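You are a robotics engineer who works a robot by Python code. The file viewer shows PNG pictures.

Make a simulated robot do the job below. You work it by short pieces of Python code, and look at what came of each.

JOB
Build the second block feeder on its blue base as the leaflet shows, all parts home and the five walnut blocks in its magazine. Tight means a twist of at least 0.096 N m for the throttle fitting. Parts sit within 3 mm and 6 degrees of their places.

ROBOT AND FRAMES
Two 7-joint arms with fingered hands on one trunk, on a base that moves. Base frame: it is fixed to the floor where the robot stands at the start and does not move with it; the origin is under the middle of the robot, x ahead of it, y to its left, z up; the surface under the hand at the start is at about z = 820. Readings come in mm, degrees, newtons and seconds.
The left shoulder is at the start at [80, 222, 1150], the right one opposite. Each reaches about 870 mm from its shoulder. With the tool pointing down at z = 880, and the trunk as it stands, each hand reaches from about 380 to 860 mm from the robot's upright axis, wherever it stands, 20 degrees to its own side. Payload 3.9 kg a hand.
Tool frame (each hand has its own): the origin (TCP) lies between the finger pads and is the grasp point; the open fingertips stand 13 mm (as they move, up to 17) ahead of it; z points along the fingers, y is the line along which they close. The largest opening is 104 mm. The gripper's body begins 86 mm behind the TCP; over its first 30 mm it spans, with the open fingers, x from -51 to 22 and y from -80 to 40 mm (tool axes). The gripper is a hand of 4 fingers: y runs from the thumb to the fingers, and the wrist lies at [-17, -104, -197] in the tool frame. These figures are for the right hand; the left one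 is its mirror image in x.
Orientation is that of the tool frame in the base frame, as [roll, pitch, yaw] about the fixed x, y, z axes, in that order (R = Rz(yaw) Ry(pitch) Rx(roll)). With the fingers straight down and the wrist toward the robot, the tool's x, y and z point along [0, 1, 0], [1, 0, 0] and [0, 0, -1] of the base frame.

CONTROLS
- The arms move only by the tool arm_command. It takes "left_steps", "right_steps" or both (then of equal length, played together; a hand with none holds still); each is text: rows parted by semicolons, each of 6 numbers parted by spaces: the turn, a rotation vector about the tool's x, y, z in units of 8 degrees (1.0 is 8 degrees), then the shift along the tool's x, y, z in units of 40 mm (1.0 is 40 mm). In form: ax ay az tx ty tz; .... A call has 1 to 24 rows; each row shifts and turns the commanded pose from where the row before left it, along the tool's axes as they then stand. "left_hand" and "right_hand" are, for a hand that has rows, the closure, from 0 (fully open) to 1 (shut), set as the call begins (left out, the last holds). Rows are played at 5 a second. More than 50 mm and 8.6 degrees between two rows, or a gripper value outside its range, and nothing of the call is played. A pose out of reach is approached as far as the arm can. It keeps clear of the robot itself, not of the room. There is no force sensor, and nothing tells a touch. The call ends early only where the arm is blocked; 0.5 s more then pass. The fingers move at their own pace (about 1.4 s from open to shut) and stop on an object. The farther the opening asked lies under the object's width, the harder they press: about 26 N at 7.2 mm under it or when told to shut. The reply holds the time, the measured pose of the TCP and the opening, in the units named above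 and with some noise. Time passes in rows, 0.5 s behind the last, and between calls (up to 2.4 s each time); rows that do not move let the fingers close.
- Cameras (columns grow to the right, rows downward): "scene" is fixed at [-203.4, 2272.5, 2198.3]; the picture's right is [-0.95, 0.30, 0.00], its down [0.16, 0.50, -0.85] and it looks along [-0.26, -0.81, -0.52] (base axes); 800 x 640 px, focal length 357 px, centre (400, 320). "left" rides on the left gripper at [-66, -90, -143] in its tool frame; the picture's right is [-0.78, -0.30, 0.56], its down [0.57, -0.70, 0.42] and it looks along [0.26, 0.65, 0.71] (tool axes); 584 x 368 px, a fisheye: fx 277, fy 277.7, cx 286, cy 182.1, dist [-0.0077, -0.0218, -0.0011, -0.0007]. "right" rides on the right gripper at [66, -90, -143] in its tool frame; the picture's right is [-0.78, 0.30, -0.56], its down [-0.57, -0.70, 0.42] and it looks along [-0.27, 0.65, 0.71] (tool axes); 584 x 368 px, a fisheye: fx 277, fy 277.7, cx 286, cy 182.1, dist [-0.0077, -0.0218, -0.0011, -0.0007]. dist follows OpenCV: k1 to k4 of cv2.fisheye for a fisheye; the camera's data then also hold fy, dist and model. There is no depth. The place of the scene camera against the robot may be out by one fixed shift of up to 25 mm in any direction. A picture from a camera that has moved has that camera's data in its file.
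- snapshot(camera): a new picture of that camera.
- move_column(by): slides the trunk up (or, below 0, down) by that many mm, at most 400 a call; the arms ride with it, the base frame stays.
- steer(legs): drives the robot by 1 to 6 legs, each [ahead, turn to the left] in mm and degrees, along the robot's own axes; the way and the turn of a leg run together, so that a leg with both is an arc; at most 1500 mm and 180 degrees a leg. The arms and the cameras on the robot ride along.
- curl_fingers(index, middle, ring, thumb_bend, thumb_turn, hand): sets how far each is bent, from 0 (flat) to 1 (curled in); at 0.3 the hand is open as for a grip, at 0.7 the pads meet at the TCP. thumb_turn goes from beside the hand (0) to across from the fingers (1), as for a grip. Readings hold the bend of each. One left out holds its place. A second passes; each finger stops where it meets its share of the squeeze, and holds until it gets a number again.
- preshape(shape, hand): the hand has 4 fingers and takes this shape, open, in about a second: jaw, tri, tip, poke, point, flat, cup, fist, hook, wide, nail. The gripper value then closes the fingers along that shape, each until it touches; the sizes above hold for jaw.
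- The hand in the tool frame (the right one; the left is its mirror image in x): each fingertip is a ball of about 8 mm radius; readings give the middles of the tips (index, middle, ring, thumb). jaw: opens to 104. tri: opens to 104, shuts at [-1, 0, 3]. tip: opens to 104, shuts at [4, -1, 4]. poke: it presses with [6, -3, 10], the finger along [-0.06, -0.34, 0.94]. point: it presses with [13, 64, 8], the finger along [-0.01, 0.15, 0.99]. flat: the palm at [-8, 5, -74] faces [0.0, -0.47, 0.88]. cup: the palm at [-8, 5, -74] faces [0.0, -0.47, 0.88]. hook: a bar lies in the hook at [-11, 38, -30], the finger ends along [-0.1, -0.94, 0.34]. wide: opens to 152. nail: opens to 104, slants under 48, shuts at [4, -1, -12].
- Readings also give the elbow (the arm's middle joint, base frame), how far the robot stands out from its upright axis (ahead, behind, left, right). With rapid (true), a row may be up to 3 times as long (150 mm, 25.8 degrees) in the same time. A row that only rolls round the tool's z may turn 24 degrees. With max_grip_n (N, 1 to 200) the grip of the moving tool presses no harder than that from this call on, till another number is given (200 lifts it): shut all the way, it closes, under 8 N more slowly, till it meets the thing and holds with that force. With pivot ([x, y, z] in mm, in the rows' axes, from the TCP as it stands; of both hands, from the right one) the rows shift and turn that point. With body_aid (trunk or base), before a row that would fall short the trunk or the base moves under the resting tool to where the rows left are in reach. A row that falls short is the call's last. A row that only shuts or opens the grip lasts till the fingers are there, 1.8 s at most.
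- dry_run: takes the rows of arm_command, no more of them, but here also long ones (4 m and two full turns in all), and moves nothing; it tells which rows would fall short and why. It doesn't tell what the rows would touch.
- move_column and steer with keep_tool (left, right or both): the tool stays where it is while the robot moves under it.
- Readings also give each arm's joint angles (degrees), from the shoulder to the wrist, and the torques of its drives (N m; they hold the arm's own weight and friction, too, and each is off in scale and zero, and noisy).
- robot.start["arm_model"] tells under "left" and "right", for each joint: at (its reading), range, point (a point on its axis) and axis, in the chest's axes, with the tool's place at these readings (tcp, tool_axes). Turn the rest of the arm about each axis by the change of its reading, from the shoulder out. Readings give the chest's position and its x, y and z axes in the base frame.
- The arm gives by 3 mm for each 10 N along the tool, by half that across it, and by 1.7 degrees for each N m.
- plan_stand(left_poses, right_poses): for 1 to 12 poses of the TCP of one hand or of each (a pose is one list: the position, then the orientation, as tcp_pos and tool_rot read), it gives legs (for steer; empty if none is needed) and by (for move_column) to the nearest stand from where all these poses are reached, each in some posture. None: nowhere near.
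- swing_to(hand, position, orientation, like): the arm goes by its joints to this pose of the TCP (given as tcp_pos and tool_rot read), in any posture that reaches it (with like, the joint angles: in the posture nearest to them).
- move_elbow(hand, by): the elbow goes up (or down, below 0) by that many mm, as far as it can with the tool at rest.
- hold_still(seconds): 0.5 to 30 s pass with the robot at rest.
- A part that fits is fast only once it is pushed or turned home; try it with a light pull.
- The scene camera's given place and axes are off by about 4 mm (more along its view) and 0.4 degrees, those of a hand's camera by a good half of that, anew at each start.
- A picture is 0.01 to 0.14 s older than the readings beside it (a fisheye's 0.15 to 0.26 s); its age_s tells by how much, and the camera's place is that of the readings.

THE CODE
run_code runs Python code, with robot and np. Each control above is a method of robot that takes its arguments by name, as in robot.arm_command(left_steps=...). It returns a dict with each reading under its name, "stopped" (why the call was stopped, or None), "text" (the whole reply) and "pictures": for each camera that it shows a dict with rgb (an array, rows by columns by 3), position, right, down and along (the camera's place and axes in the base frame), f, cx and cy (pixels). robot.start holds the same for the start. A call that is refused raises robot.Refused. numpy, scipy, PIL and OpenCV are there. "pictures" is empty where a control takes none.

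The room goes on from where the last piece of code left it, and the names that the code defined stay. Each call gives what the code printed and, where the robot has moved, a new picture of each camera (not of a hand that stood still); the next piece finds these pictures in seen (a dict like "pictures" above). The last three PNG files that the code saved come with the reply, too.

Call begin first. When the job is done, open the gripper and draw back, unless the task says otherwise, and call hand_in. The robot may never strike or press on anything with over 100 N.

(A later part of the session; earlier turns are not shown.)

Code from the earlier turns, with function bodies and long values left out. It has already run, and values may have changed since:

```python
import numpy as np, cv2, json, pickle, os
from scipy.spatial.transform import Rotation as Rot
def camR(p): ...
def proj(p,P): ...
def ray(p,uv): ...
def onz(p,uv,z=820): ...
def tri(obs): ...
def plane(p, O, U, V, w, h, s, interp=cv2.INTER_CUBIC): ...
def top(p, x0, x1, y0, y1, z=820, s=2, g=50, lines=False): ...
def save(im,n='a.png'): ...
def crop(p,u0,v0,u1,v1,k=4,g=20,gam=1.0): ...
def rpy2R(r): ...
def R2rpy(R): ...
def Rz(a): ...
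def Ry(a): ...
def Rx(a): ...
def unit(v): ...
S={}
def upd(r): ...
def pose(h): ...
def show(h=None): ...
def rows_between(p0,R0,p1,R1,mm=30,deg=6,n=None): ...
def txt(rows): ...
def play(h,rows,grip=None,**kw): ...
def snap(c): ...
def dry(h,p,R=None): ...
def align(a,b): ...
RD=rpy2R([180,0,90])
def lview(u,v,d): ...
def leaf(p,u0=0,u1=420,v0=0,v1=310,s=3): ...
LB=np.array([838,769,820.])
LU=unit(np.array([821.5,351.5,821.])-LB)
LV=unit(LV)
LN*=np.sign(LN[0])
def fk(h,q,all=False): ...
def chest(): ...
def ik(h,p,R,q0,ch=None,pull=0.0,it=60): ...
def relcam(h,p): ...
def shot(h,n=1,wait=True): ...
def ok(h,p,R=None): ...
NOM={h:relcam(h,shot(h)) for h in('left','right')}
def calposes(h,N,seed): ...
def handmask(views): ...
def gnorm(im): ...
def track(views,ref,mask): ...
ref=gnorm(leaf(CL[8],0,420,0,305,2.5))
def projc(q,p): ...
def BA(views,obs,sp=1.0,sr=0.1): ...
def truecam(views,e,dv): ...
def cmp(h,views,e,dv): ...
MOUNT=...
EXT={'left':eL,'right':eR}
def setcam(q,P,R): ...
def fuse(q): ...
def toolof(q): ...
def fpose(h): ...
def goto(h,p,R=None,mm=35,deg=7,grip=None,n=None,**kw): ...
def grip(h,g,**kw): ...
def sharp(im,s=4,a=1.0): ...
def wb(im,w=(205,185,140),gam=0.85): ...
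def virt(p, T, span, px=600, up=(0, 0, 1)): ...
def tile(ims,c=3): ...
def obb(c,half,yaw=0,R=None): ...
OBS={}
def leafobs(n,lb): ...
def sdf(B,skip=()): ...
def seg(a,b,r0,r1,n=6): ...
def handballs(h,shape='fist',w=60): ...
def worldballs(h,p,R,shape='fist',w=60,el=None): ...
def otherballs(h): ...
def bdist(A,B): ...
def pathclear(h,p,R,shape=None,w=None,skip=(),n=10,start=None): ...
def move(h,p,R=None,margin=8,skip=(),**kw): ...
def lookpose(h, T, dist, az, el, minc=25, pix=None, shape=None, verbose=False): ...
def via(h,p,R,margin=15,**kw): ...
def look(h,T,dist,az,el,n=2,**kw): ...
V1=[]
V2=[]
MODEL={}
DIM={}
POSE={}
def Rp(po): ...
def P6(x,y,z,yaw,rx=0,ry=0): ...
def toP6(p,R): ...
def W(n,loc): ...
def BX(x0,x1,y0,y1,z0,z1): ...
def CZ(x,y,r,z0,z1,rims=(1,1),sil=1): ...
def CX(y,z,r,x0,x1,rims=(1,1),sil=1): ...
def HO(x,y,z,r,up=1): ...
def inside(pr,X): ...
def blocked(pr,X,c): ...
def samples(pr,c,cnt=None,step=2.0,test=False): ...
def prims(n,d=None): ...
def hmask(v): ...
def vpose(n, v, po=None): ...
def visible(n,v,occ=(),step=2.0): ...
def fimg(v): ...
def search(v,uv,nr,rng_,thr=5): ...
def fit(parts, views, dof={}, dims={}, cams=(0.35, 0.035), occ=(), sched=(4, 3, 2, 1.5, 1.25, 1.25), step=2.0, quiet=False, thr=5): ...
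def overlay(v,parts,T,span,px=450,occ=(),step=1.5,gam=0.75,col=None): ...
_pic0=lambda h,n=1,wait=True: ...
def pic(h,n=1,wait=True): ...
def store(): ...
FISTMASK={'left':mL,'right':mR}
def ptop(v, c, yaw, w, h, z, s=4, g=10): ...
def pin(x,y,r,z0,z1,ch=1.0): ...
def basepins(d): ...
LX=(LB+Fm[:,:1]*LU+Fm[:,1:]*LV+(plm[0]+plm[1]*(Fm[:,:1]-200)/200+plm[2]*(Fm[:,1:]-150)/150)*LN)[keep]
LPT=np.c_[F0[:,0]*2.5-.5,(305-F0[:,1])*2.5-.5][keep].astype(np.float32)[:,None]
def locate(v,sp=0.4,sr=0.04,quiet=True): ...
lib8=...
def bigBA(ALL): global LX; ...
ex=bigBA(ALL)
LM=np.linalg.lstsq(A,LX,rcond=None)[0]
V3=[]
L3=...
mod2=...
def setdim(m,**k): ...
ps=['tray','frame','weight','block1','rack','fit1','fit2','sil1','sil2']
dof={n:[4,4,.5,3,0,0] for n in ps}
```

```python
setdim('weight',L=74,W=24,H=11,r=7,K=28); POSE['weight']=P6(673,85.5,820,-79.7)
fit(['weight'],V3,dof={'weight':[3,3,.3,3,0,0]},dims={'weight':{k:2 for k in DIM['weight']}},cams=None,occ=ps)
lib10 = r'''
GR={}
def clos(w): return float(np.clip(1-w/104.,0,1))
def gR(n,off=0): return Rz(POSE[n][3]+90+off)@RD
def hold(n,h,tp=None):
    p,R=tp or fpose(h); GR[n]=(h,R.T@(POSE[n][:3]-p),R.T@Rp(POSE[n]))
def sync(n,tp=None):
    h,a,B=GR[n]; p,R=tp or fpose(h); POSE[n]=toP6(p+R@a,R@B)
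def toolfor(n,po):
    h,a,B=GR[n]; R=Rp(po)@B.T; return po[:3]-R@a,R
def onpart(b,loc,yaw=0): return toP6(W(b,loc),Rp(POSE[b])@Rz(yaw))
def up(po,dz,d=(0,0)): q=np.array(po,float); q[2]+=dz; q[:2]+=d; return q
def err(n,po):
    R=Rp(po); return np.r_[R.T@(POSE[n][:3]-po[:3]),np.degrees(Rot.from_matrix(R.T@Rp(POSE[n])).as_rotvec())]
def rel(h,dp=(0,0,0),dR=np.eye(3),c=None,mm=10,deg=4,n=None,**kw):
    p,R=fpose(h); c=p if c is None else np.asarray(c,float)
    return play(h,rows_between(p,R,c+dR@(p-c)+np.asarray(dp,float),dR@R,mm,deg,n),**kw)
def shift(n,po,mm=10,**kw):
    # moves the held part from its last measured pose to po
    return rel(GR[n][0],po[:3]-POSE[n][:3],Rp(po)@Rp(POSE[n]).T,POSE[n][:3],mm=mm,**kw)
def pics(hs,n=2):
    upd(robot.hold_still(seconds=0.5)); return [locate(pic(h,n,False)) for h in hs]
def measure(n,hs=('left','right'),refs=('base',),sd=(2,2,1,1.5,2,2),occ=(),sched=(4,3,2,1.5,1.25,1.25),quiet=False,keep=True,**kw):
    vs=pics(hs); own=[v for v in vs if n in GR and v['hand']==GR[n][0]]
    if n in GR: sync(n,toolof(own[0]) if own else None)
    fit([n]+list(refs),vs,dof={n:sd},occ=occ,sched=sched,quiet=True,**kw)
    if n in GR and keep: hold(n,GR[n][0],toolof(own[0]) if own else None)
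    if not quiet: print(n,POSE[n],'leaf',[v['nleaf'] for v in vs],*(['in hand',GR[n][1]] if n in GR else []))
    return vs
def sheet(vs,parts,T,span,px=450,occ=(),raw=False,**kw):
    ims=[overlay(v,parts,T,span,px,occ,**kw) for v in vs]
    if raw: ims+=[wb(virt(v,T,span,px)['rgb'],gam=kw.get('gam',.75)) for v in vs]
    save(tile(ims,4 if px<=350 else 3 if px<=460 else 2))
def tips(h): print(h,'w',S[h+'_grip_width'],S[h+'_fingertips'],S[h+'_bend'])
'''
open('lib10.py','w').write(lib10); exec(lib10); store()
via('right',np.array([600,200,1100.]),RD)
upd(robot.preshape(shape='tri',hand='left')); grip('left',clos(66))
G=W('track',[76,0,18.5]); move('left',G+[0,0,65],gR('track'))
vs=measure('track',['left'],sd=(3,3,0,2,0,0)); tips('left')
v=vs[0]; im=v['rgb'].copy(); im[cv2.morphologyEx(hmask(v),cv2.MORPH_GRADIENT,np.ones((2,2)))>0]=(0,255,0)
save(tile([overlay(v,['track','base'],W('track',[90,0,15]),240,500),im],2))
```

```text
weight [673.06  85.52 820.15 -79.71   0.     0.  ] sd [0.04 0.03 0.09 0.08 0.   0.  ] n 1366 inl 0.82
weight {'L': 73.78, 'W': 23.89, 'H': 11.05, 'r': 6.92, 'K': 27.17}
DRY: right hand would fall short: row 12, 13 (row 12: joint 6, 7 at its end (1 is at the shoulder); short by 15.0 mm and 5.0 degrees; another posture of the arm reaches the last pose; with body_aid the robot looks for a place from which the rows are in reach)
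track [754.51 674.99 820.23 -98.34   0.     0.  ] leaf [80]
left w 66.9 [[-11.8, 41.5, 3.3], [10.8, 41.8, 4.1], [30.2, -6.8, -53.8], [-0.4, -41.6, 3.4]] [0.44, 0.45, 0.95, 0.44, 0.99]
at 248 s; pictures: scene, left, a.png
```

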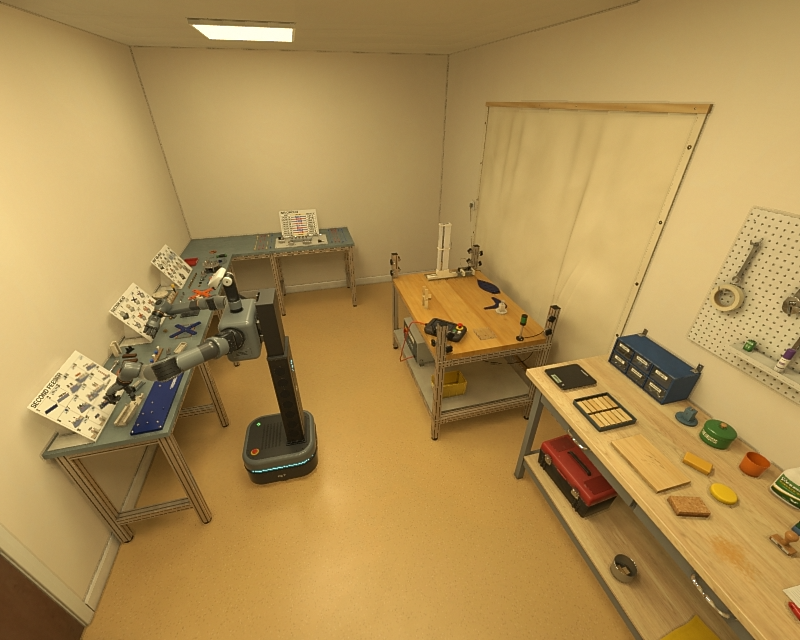

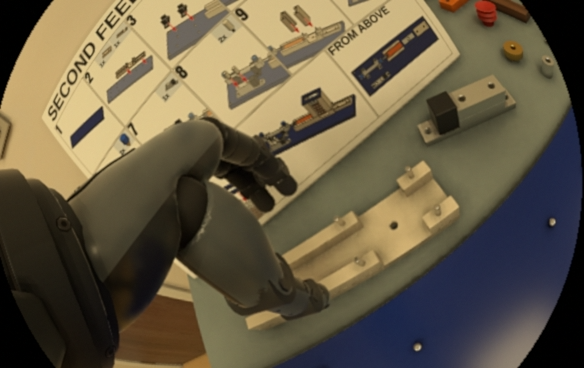

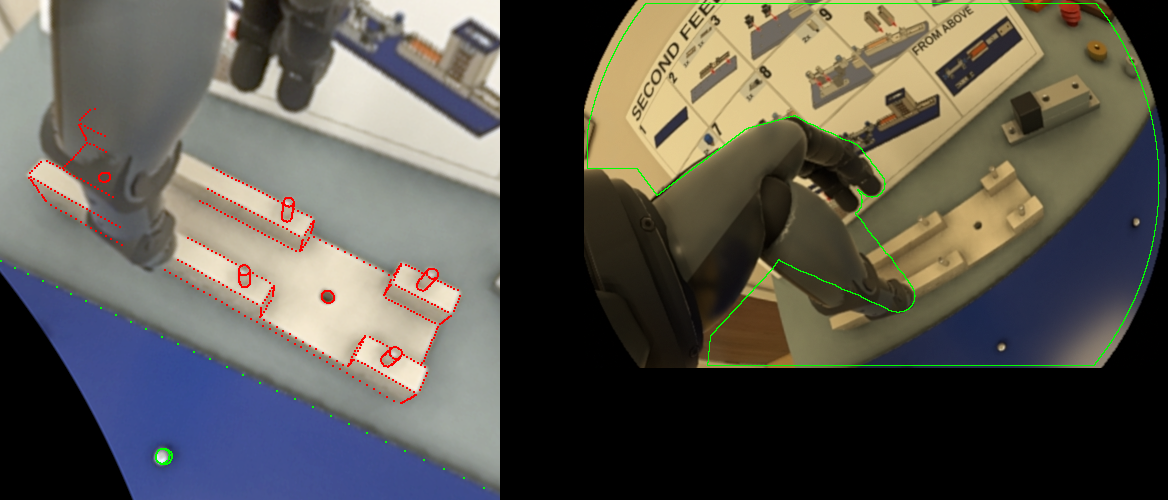

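```python
lib8=lib8.replace("k=uv[3]+(np.array([X(350),222])-uv[3])*.3; cap(uv[3],rad[3],k,rad[3]*1.55); cap(k,rad[3]*1.55,(X(352),222),45)","k=uv[3]+np.array([56 if h=='right' else -56,-7]); cap(uv[3],rad[3],k,29); cap(k,29,(X(352),222),45)").replace("*.35+[0,-7]","*.35+[0,-11]").replace("HELD={}","HELD=globals().get('HELD',{})")
open('lib8.py','w').write(lib8); exec(lib8)
show('right'); p,R=pose('right'); print(R2rpy(RD.T@R))
move('right',p+[-30,0,120],R); show('right')
print(dry('right',[640,150,1080],Rz(20)@RD))
```

```text
right [762.5, 43.9, 922.2] [161.8, 35.0, 175.6] w 0.0 q [49.9, 57.2, -47.5, 38.4, -38.1, 77.2, 43.2] elb [346.3, -7.7, 1073.6]
base [101.1, 441.0, -4.4] chest [102.1, 438.3, 1149.7] t 247.7
[-18.2 -35.  -85.6]
right [733.0, 44.8, 1041.8] [161.9, 35.1, 175.7] w 0.0 q [50.8, 70.7, -42.8, 55.3, -37.6, 77.6, 56.8] elb [310.4, -40.8, 1127.6]
base [101.0, 441.0, -4.4] chest [101.6, 438.4, 1149.7] t 249.0
every row is in reach
right fingertips at the last pose, as now bent (base frame): [[632.0, 155.0, 1136.0], [636.0, 136.0, 1136.0], [640.0, 118.0, 1141.0], [647.0, 174.0, 1098.0]]
at 249 s; pictures: scene, right
```

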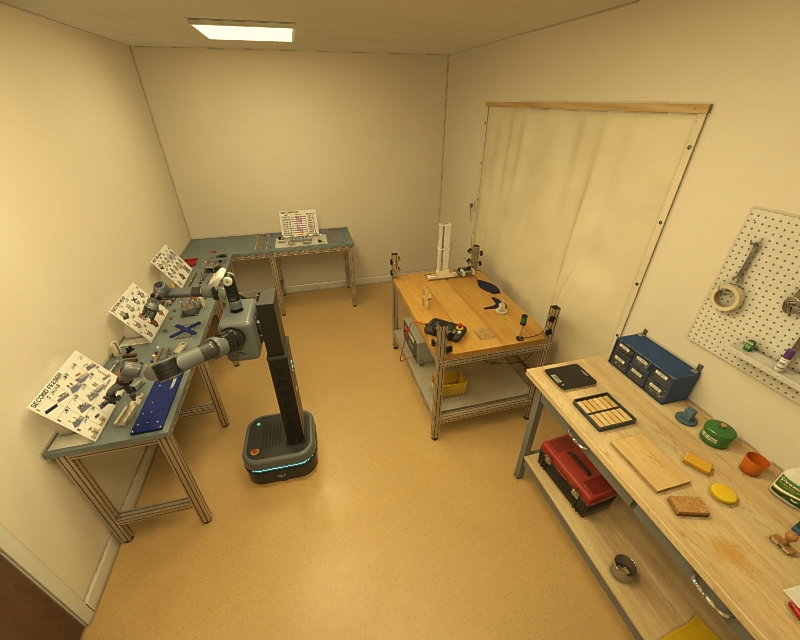

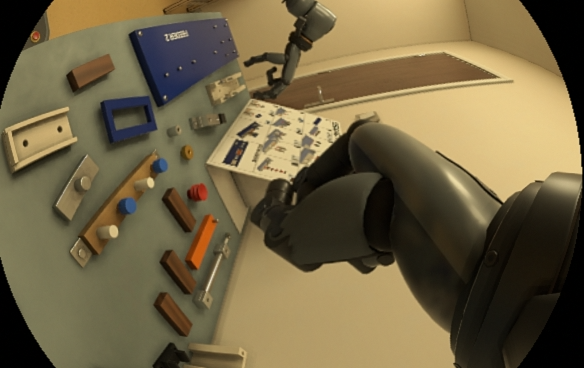

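```python
G=W('track',[76,0,18.5]); R=gR('track')
goto('left',G+[0,0,15],R,mm=20); goto('left',G,R,mm=8); print(fpose('left')[0]-G)
grip('left',1.0,max_grip_n=22); upd(robot.hold_still(seconds=0.5)); tips('left'); print(fpose('left')[0]-G)
vs0=measure('track',['left'],sd=(2,2,.3,2,1,.5)); hold('track','left',toolof(vs0[0]))
rel('left',[0,0,15],mm=5)
vs=measure('track',['left']); tips('left')
sheet(vs0+vs,['track','base'],W('track',[100,0,15]),240,500)
```

```text
[ 0.87 -0.39  1.07]
left w 41.5 [[-8.8, 28.8, 4.3], [10.5, 28.5, 4.0], [30.7, -6.3, -63.6], [-0.3, -32.6, 2.9]] [0.54, 0.54, 1.0, 0.58, 1.0]
[ 0.9  -0.47  0.83]
track [753.8  675.34 820.42 -98.24   0.01   0.07] leaf [51]
track [754.06 675.18 835.16 -98.22  -0.15  -0.06] leaf [52] in hand [76.21 -1.64 19.76]
left w 40.8 [[-8.8, 28.8, 4.3], [10.5, 28.5, 4.0], [31.1, -4.8, -63.7], [-0.3, -32.6, 2.9]] [0.54, 0.54, 1.0, 0.58, 1.0]
at 255 s; pictures: scene, left, a.png
```

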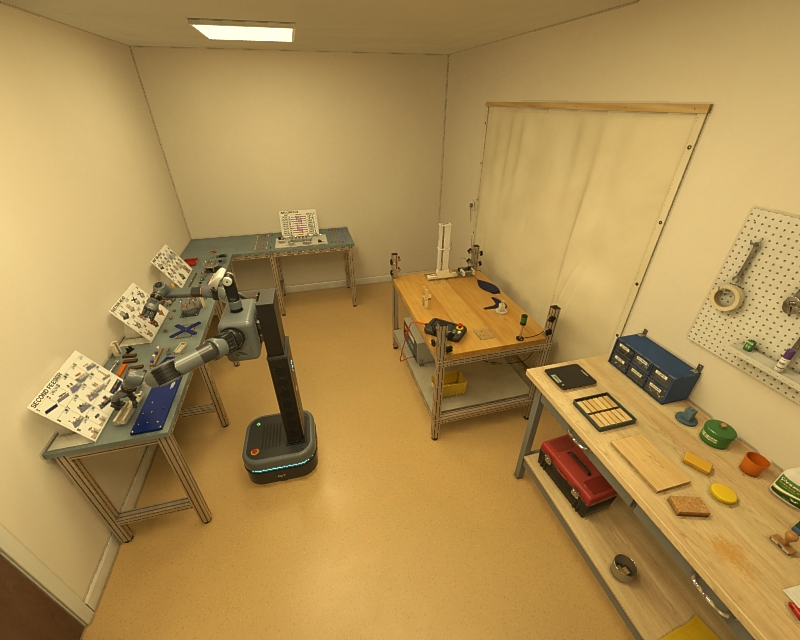

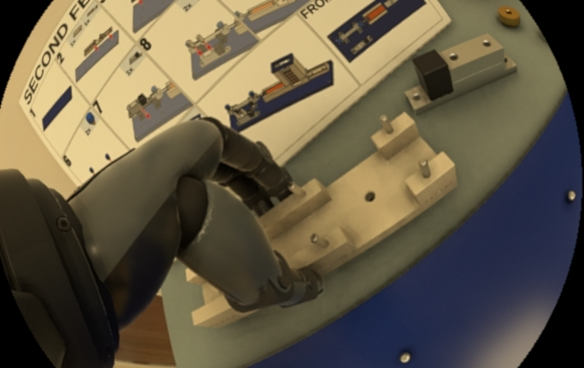

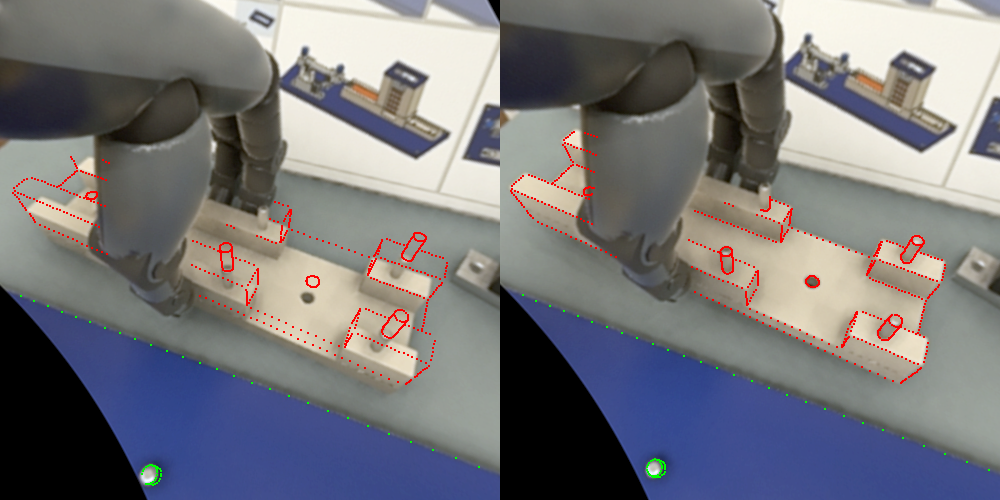

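```python
B_=type('D',(),DIM['base']); TG={}
TG['track']=onpart('base',[(B_.t1+B_.t2)/2-DIM['track']['h2']/2,B_.ya,0])
rel('left',[0,0,35],mm=12)
p,R=toolfor('track',up(TG['track'],35)); assert ok('left',p,R); goto('left',p,R,mm=20)
p,R=toolfor('track',up(TG['track'],13)); goto('left',p,R,mm=8)
del OBS['track']; OBS['trackheld']=obb(W('base',[38,25,35]),[105,27,25],POSE['base'][3])
for az,el in((240,22),(255,25),(225,22),(260,35)):
    b=lookpose('right',W('base',[90,25,8]),215,az,el,minc=20); print(az,el,None if b is None else (b[0],R2rpy(RD.T@b[1])))
    if b is not None:
        if via('right',*b) is not None: break
show()
vs=measure('track'); print(err('track',TG['track']))
sheet(vs,['track','base'],W('track',[110,0,5]),200,600)
```

```text
240 22 (array([674.56, 397.21, 929.6 ]), array([-50.05, -24.36, -63.84]))
left [642.0, 507.9, 868.1] [179.5, 0.0, 87.6] w 40.8 q [83.1, 67.0, -103.8, 128.5, 34.7, -62.7, 102.7] elb [432.1, 835.9, 1196.4]
right [672.3, 396.7, 930.4] [130.0, 24.6, 153.8] w 0.0 q [24.8, 44.9, -42.8, 96.4, -36.3, 25.9, 59.6] elb [281.5, 19.0, 966.2]
base [101.0, 441.0, -4.4] chest [104.2, 438.3, 1150.9] t 261.4
track [642.95 582.77 847.98 -91.32   0.42  -0.19] leaf [98, 55] in hand [75.65 -3.28 19.71]
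[ 0.06 -1.17 12.6   0.29 -0.17  1.18]
at 262 s; pictures: scene, right, left, a.png
```

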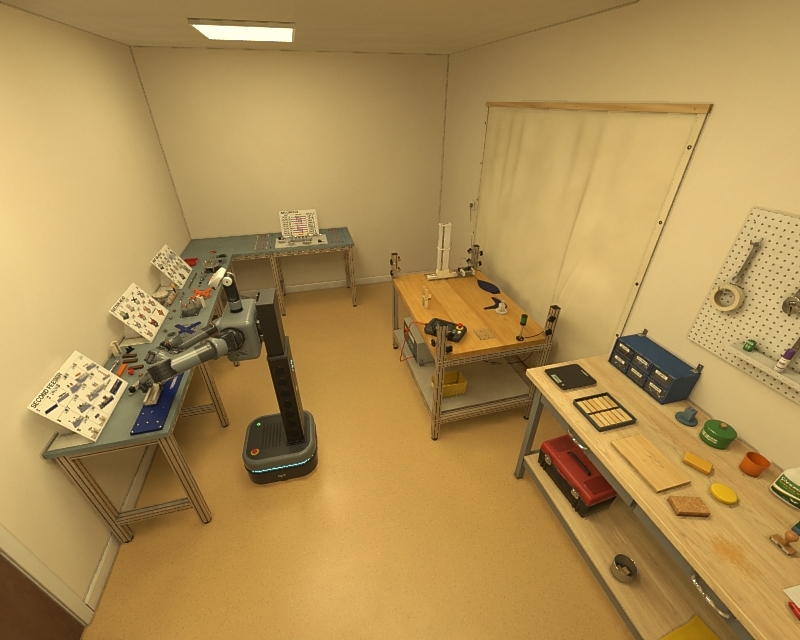

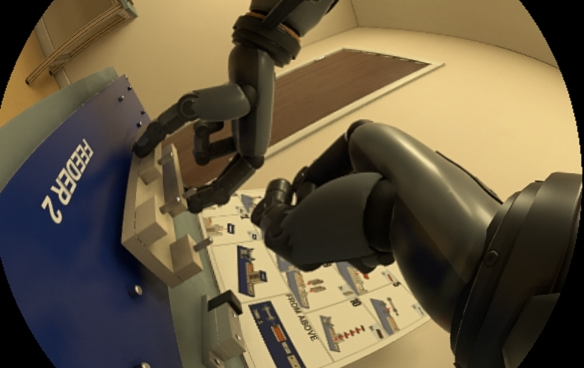

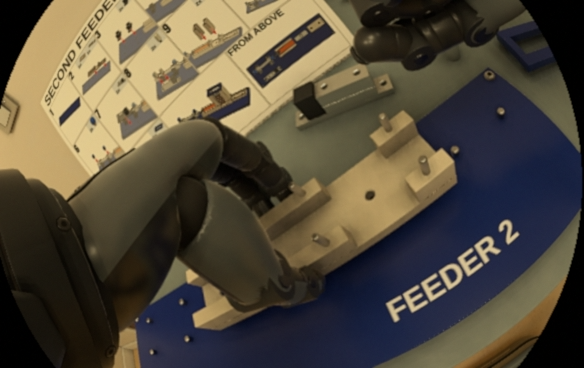

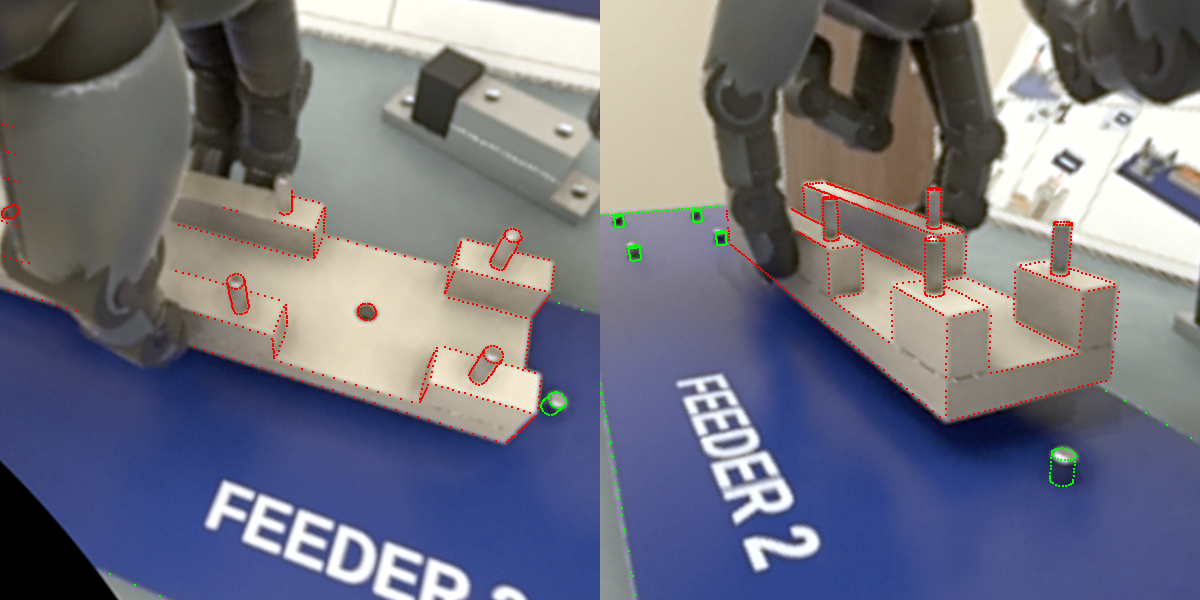

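```python
def servo(n,po,dz,its=3,tol=0.25,atol=0.25,pts=None,**kw):
    for i in range(its):
        shift(n,up(po,dz),mm=5); vs=measure(n,quiet=True,**kw); e=err(n,po); print(n,'err',e,'hand',GR[n][1])
        P=np.array(pts if pts is not None else [[0,0,0]],float); d=W(n,P)-(P@Rp(po).T+po[:3])
        if np.abs(d[:,:2]).max()<tol and np.abs(e[3:]).max()<atol and abs(e[2]-dz)<1: break
    return vs
vs=servo('track',TG['track'],10.5,pts=[[0,0,0],[132,0,0]]); tips('left')
```

```text
track err [-0.38 -0.33 10.89 -0.27  0.03 -0.13] hand [75.82 -2.84 19.65]
track err [-0.33 -0.29 10.54 -0.24  0.01 -0.14] hand [75.82 -2.84 19.63]
track err [ 0.41  2.77  8.75 -0.37 -1.45 -1.42] hand [76.26 -0.46 21.51]
left w 40.7 [[-8.8, 28.8, 4.3], [10.5, 28.5, 4.0], [30.1, -4.1, -65.2], [0.7, -30.5, 2.8]] [0.54, 0.53, 1.0, 0.58, 1.0]
at 265 s; pictures: scene
```

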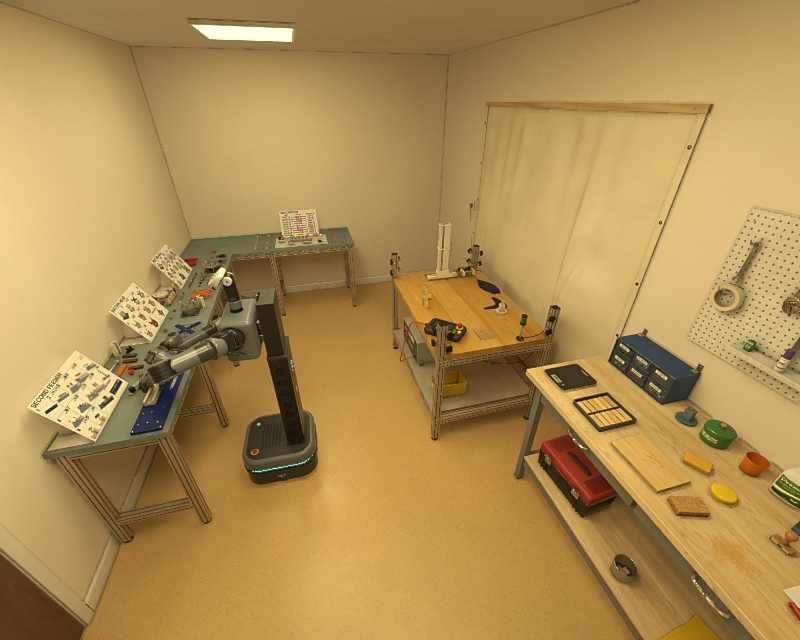

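```python
for i in range(6):
    upd(robot.hold_still(seconds=1)); vs=measure('track',quiet=True); print(err('track',TG['track']),GR['track'][1],S['left_grip_width'],S['left_fingertips'][0],S['left_fingertips'][1],S['left_fingertips'][3],S['left_bend'])
sheet(vs,['track','base'],W('track',[110,0,5]),200,600)
```

```text
[ 0.64  1.4   9.78  0.   -0.66 -0.4 ] [76.05 -1.86 20.43] 41.1 [-8.8, 28.8, 4.3] [10.5, 28.5, 4.0] [0.4, -32.3, 3.1] [0.54, 0.54, 1.0, 0.58, 1.0]
[ 0.67  1.39  9.81 -0.01 -0.67 -0.4 ] [76.03 -1.86 20.41] 41.1 [-8.8, 28.8, 4.3] [10.5, 28.5, 4.0] [0.4, -32.3, 3.1] [0.54, 0.54, 1.0, 0.58, 1.0]
[ 1.22 -0.11  9.56  0.09 -0.83  0.67] [75.48 -3.36 20.65] 40.9 [-8.8, 28.8, 4.3] [10.5, 28.5, 4.0] [-0.8, -31.9, 3.3] [0.54, 0.54, 1.0, 0.58, 1.0]
[ 1.22 -0.11  9.57  0.11 -0.83  0.67] [75.48 -3.36 20.64] 40.9 [-8.8, 28.8, 4.3] [10.5, 28.5, 4.0] [-0.8, -31.9, 3.3] [0.54, 0.54, 1.0, 0.58, 1.0]
[ 1.06  0.31  9.54 -0.04 -0.86  0.33] [75.64 -2.92 20.69] 40.9 [-8.8, 28.8, 4.3] [10.5, 28.5, 4.0] [-0.8, -31.9, 3.3] [0.54, 0.54, 1.0, 0.58, 1.0]
[ 0.48  2.18  9.3  -0.11 -1.04 -1.02] [76.24 -1.04 20.93] 40.6 [-8.8, 28.8, 4.3] [10.5, 28.5, 4.0] [1.0, -32.7, 3.7] [0.54, 0.54, 1.0, 0.57, 1.0]
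at 274 s; pictures: scene, a.png
```

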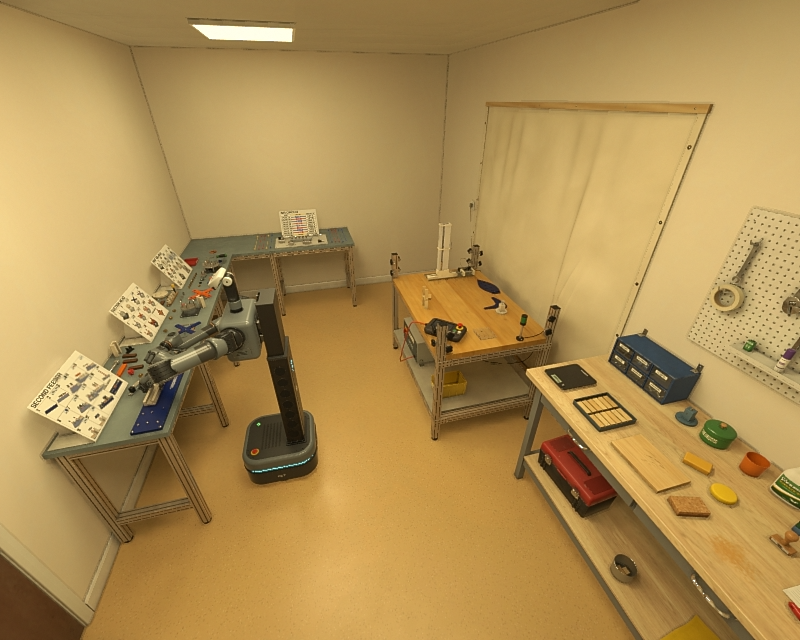

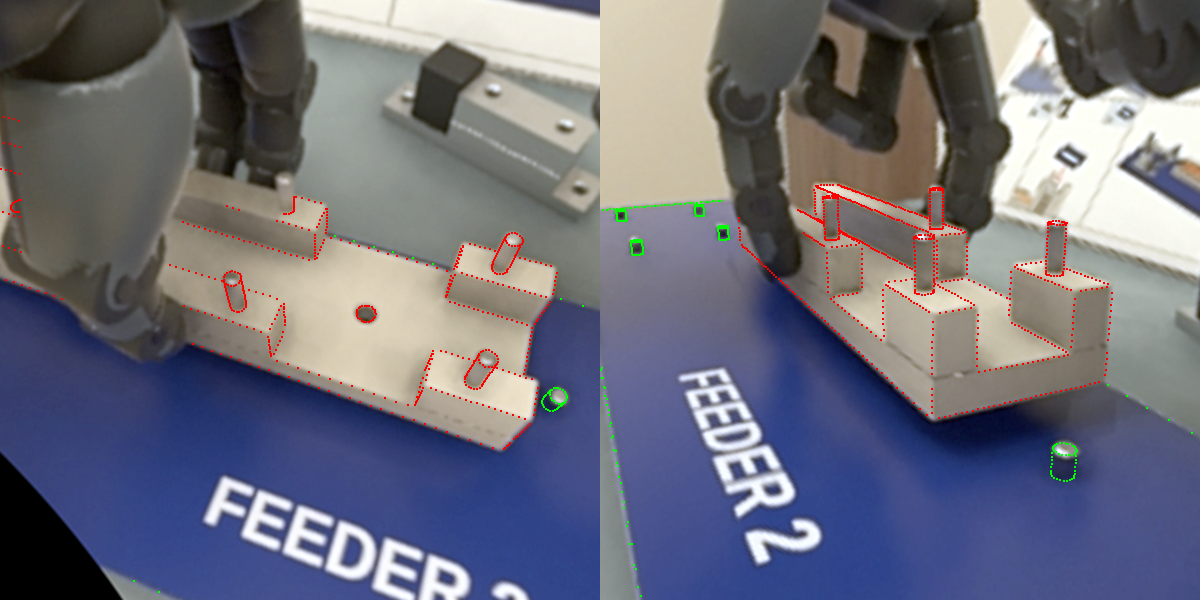

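```python
def watch(n,po,k=6,dt=0.7,hs=None):
    h=GR[n][0]
    for i in range(k):
        upd(robot.hold_still(seconds=dt)); vs=measure(n,hs or [h],quiet=True); print(err(n,po),S[h+'_grip_width'],S[h+'_fingertips'][2],S[h+'_fingertips'][3],S[h+'_bend'])
    return vs
rel('left',[0,0,3]); grip('left',None,max_grip_n=200)
vs=watch('track',TG['track'],8)
```

```text
[-0.05  1.33 12.51 -0.56 -0.49 -0.97] 39.6 [30.1, -4.1, -65.2] [0.0, -30.6, 3.2] [0.54, 0.54, 1.0, 0.59, 1.0]
[ 0.62 -0.11 12.38 -0.69 -0.69  0.28] 38.9 [30.1, -4.1, -65.2] [-1.5, -30.6, 2.9] [0.54, 0.54, 1.0, 0.6, 1.0]
[ 0.66 -0.09 12.34 -0.69 -0.69  0.29] 38.9 [30.1, -4.1, -65.2] [-1.5, -30.6, 2.9] [0.54, 0.54, 1.0, 0.6, 1.0]
[ 0.69 -0.24 11.74 -0.73 -1.06  0.21] 38.2 [30.1, -4.1, -65.2] [-1.5, -30.6, 2.9] [0.54, 0.54, 1.0, 0.6, 1.0]
[ 0.69 -0.21 11.71 -0.69 -1.05  0.21] 38.2 [30.1, -4.1, -65.2] [-1.5, -30.6, 2.9] [0.54, 0.54, 1.0, 0.6, 1.0]
[ 0.24  0.75 11.97 -0.58 -0.91 -0.55] 38.3 [30.1, -4.1, -65.2] [0.7, -31.9, 3.2] [0.54, 0.54, 1.0, 0.6, 1.0]
[ 0.06  1.19 12.03 -0.62 -0.93 -0.93] 38.3 [30.1, -4.1, -65.2] [0.7, -31.9, 3.2] [0.54, 0.54, 1.0, 0.6, 1.0]
[ 0.22  0.95 11.78 -0.45 -1.08 -0.74] 38.3 [30.1, -4.1, -65.2] [0.5, -31.3, 3.3] [0.54, 0.54, 1.0, 0.6, 1.0]
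at 284 s; pictures: scene
```

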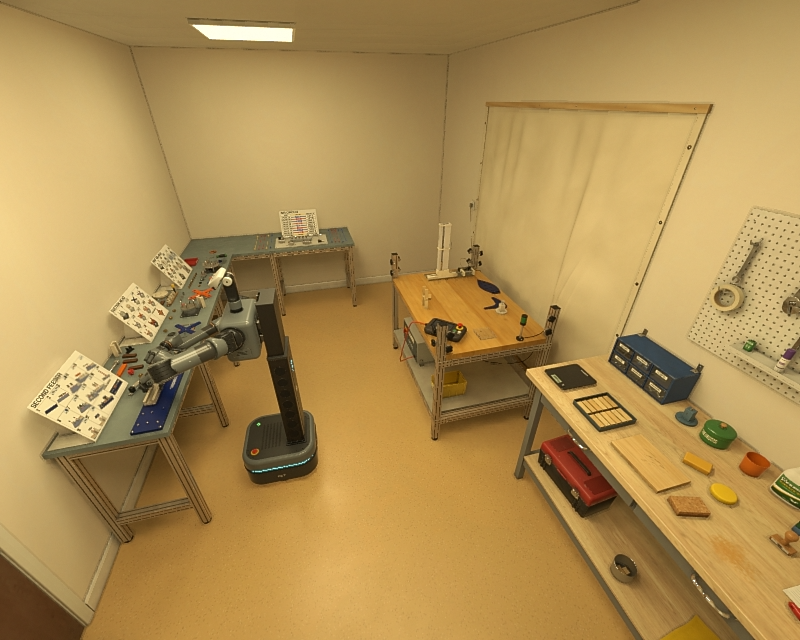

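```python
grip('left',None,max_grip_n=12)
vs=watch('track',TG['track'],9)
```

```text
[ 0.8  -0.95 11.72 -0.12 -1.02  0.48] 43.2 [30.1, -4.1, -65.2] [-0.6, -32.8, 3.6] [0.54, 0.54, 1.0, 0.53, 1.0]
[ 0.8  -0.96 11.74 -0.09 -1.01  0.49] 43.2 [30.1, -4.1, -65.2] [-0.6, -32.8, 3.6] [0.54, 0.54, 1.0, 0.53, 1.0]
[ 0.38  0.17 11.66 -0.63 -1.21 -0.49] 43.2 [30.1, -4.1, -65.2] [-1.3, -32.1, 3.4] [0.54, 0.54, 1.0, 0.54, 1.0]
[ 0.37  0.19 11.63 -0.6  -1.22 -0.49] 43.2 [30.1, -4.1, -65.2] [-1.3, -32.1, 3.4] [0.54, 0.54, 1.0, 0.54, 1.0]
[ 0.38  0.18 11.62 -0.61 -1.22 -0.5 ] 43.2 [30.1, -4.1, -65.2] [-1.3, -32.1, 3.4] [0.54, 0.54, 1.0, 0.54, 1.0]
[ 0.35 -0.76 13.03  0.03 -0.11  0.18] 43.2 [30.1, -4.1, -65.2] [-1.3, -32.1, 3.4] [0.54, 0.54, 1.0, 0.52, 1.0]
[ 0.39 -0.73 12.78 -0.07 -0.29  0.16] 43.1 [30.1, -4.1, -65.2] [-1.3, -32.1, 3.4] [0.54, 0.54, 1.0, 0.52, 1.0]
[ 0.43 -0.65 12.7  -0.35 -0.44  0.12] 43.3 [30.1, -4.1, -65.2] [-1.3, -32.1, 3.4] [0.54, 0.54, 1.0, 0.54, 1.0]
[ 0.42 -0.6  12.65 -0.38 -0.46  0.1 ] 43.3 [30.1, -4.1, -65.2] [-1.3, -32.1, 3.4] [0.54, 0.54, 1.0, 0.54, 1.0]
at 296 s; pictures: scene, left
```

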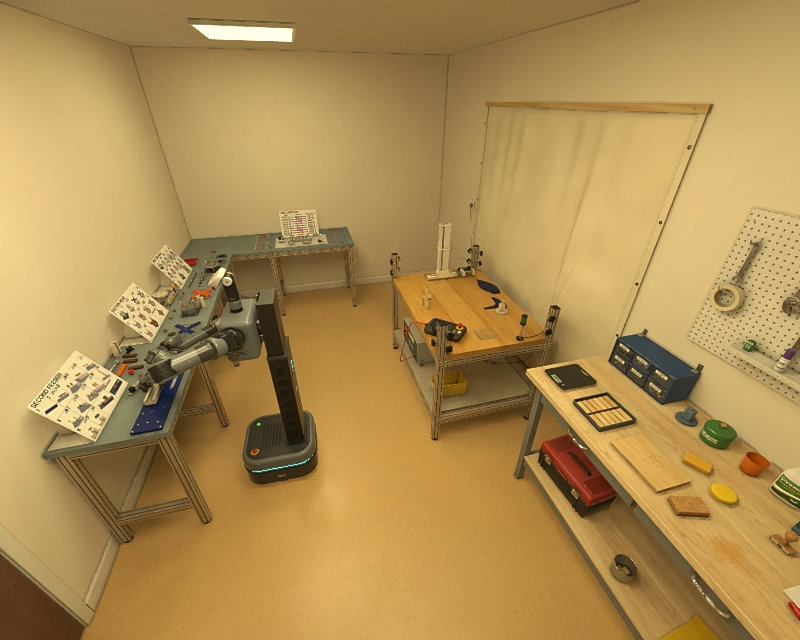

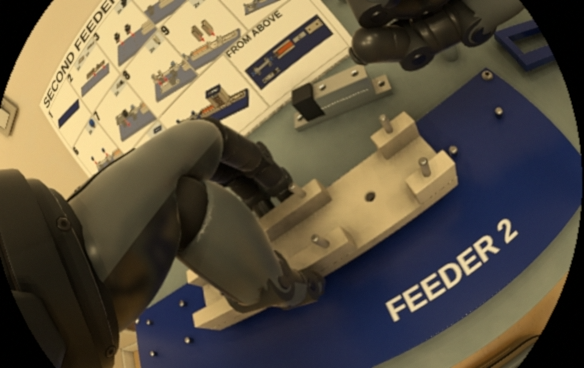

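```python
def lower(n,po,dz0,dz1,mm=2.0,**kw):
    # first row: correct the measured error at height dz0, then straight down to dz1
    h=GR[n][0]; p,R=fpose(h); a=up(po,dz0); dR=Rp(a)@Rp(POSE[n]).T; c=POSE[n][:3]
    p1=a[:3]+dR@(p-c); R1=dR@R
    return play(h,rows_between(p,R,p1,R1,6,3)+rows_between(p1,R1,p1+[0,0,dz1-dz0],R1,mm),**kw)
vs=measure('track',quiet=True); print(err('track',TG['track']),fpose('left')[0])
lower('track',TG['track'],9.5,4.5)
vs=measure('track',quiet=True,sd=(2,2,3,1.5,2,2)); print(err('track',TG['track']),GR['track'][1],fpose('left')[0])
sheet(vs,['track','base'],W('track',[110,0,5]),200,600)
```

```text
[ 0.05  0.62 12.79  0.04 -0.3  -0.77] [642.43 507.07 868.43]
[ 0.52 -0.04  2.79 -0.49 -1.51 -0.01] [75.71 -2.61 22.21] [643.23 506.15 859.98]
at 298 s; pictures: scene, left, a.png
```

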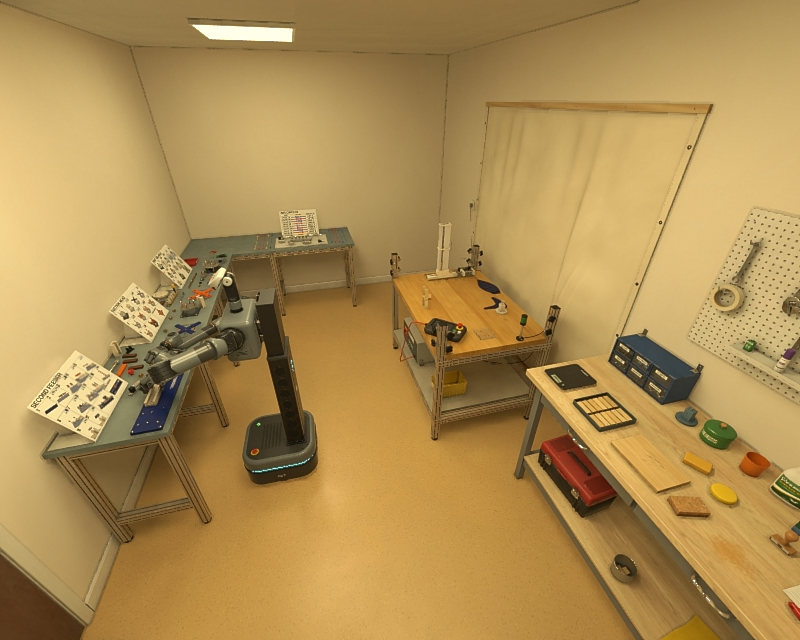

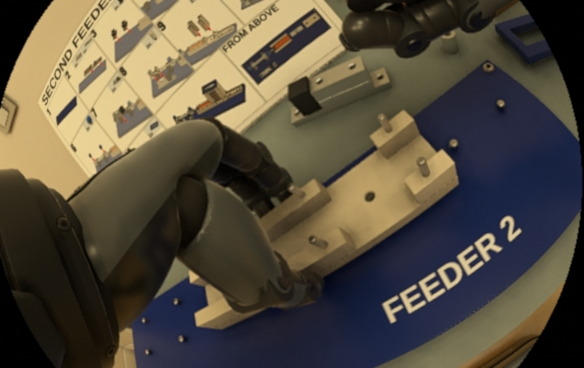

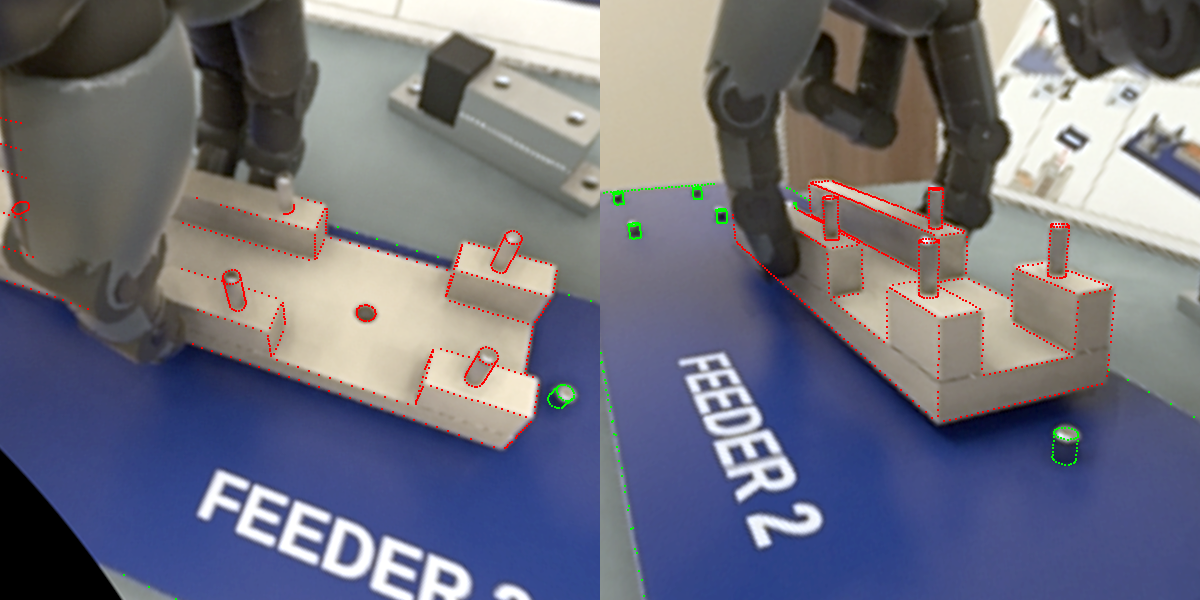

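```python
def push(n,po,dz,d=(0,0),**kw):
    h=GR[n][0]; rel(h,Rp(po)@[d[0],d[1],0]+[0,0,-dz],mm=1.5)
    vs=measure(n,quiet=True,sd=(1,1,3,1,2,2),**kw); print(err(n,po),'hand',GR[n][1],'tcp',fpose(h)[0],'tq',S[h+'_joint torques']); return vs
print(S['left_joint torques'])
vs=push('track',TG['track'],3,(-.3,0))
vs=push('track',TG['track'],2.5)
```

```text
[14.48, 4.69, 7.81, 0.89, -1.37, -0.06, 0.08]
[ 0.45 -0.09  1.22 -0.24 -0.04 -0.01] hand [76.03 -2.86 20.45] tcp [643.89 506.05 855.8 ] tq [14.56, 4.64, 8.15, 0.37, -1.4, -0.27, 0.06]
[ 0.42  0.    1.11 -0.25  0.09 -0.  ] hand [76.13 -2.76 20.03] tcp [643.47 505.73 855.4 ] tq [13.03, 4.28, 6.65, 0.84, -0.96, -0.09, 0.04]
at 301 s; pictures: scene, left
```

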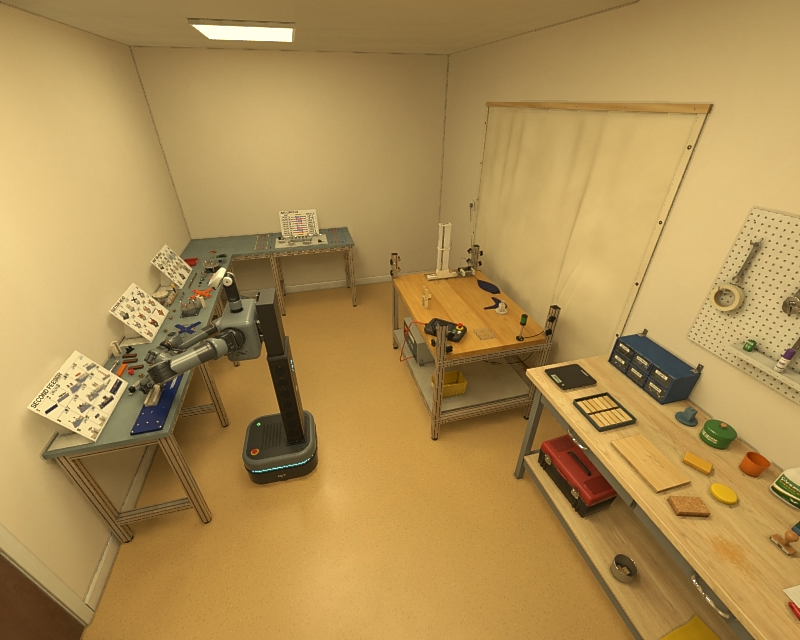

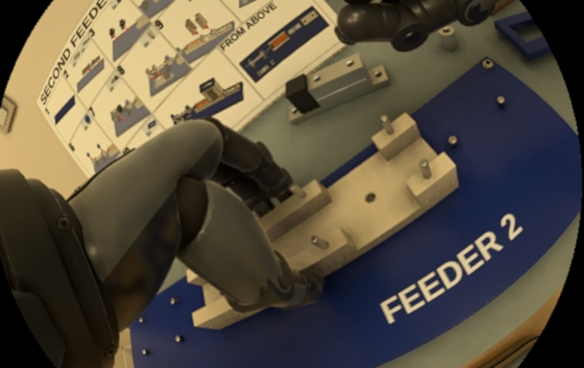

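```python
lib11 = r'''
def torq(h,n=3):
    T=[]
    for i in range(n): upd(robot.hold_still(seconds=0.5)); T.append(S[h+'_joint torques'])
    return np.mean(T,0)
def force(h,t0,t1=None):
    # rough force of the room on the tool, from the change of the drive torques
    t1=np.array(S[h+'_joint torques']) if t1 is None else t1
    P,RR,pts,ax=fk(h,S[h+'_joint angles'],True); c,C=chest(); Jv=np.cross(ax,P-pts)/1000; w=1/np.array([.5,.5,.4,.4,.15,.15,.1])
    return C@np.linalg.lstsq(Jv*w[:,None],-(t1-t0)*w,rcond=None)[0]
'''
open('lib11.py','w').write(lib11); exec(lib11)
t0=np.array([14.5,4.66,8.0,0.6,-1.38,-0.15,0.07]); print(force('left',t0))
grip('left',None,max_grip_n=200)
for i in range(3):
    vs=push('track',TG['track'],2); print(force('left',t0))
sheet(vs[1:],['track','base'],W('track',[180,-15,5]),70,600,raw=True)
```

```text
[ 0.52 -0.07  2.93]
[ 0.27 -0.25  1.31 -0.28  0.12 -0.  ] hand [76.22 -2.52 19.54] tcp [643.03 505.61 855.48] tq [11.49, 3.42, 5.52, 0.55, -0.66, 0.05, 0.01]
[-0.79  0.91  7.22]
[ 0.27 -0.28  1.25 -0.25  0.14 -0.  ] hand [76.19 -2.6  19.41] tcp [642.57 505.62 855.  ] tq [11.02, 3.81, 4.81, 0.33, -0.42, -0.09, -0.01]
[-0.7   0.03  8.25]
[ 0.28 -0.22  1.17 -0.23  0.13 -0.  ] hand [76.19 -2.67 19.24] tcp [642.03 505.37 855.4 ] tq [9.52, 3.59, 3.71, 0.37, -0.01, -0.08, -0.05]
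[-0.46 -0.18 11.03]
at 305 s; pictures: scene, left, a.png
```

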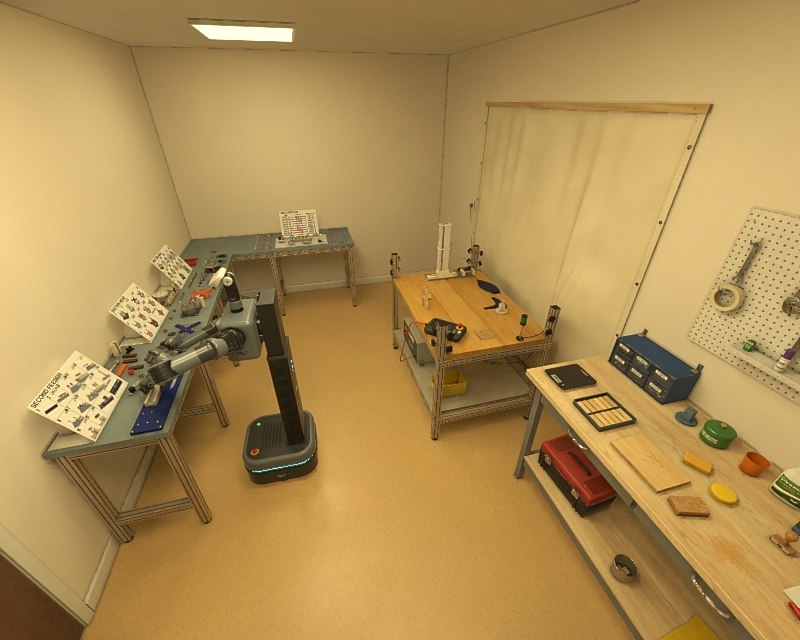

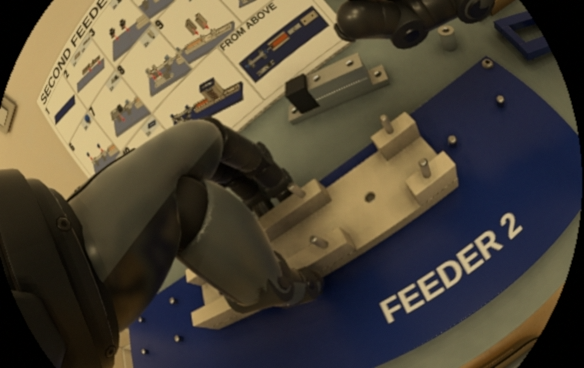

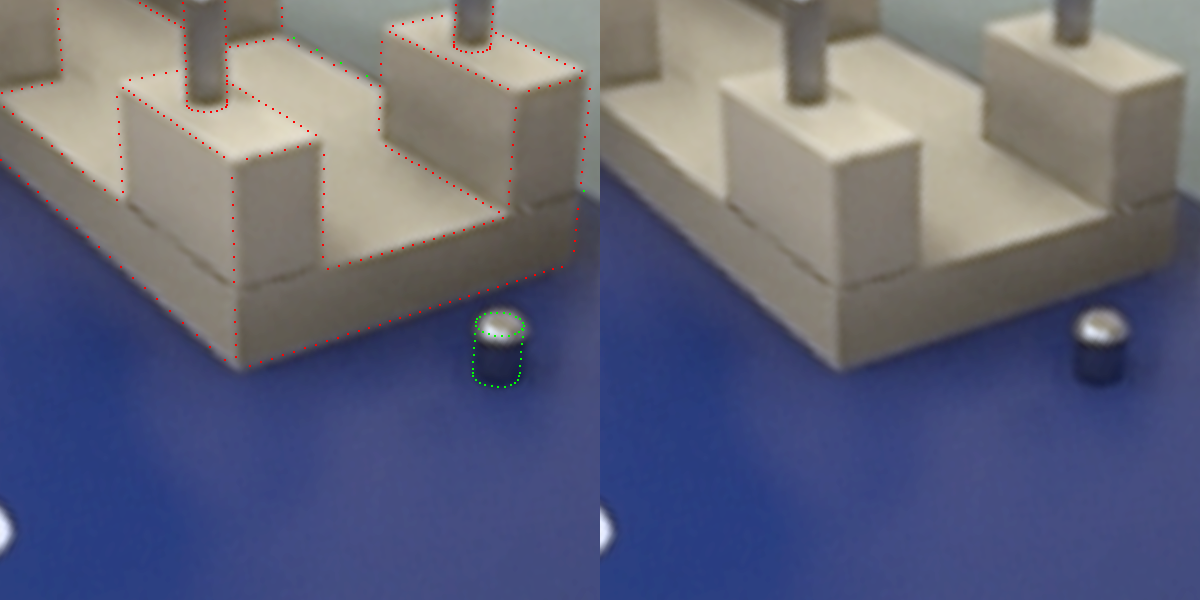

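```python
for dz in(-6,-3,-2,-2):
    vs=push('track',TG['track'],dz); print(force('left',t0))
```

```text
[ 0.31 -0.35  1.26 -0.3   0.13 -0.  ] hand [76.07 -2.68 19.64] tcp [642.41 506.06 856.13] tq [12.25, 4.45, 6.32, 0.14, -0.89, -0.46, -0.03]
[-0.38 -1.17  4.04]
[ 0.29 -0.33  1.21 -0.3   0.08 -0.04] hand [76.09 -2.56 20.13] tcp [642.63 507.16 856.65] tq [15.43, 5.14, 9.16, 0.16, -1.81, -0.39, 0.05]
[-0.71 -0.53 -2.55]
[ 0.28 -0.32  1.23 -0.24  0.07 -0.03] hand [75.98 -2.72 20.34] tcp [642.35 507.26 856.83] tq [17.61, 6.46, 10.56, -0.06, -2.48, -0.51, 0.22]
[-1.4  -0.91 -6.87]
[ 0.58 -0.67  6.52  0.23 -0.4   0.73] hand [75.57 -3.58 20.76] tcp [642.61 507.2  862.26] tq [13.42, 4.81, 7.23, 0.86, -1.16, -0.06, 0.06]
[ 0.44 -0.08  1.62]
at 310 s; pictures: scene, left
```

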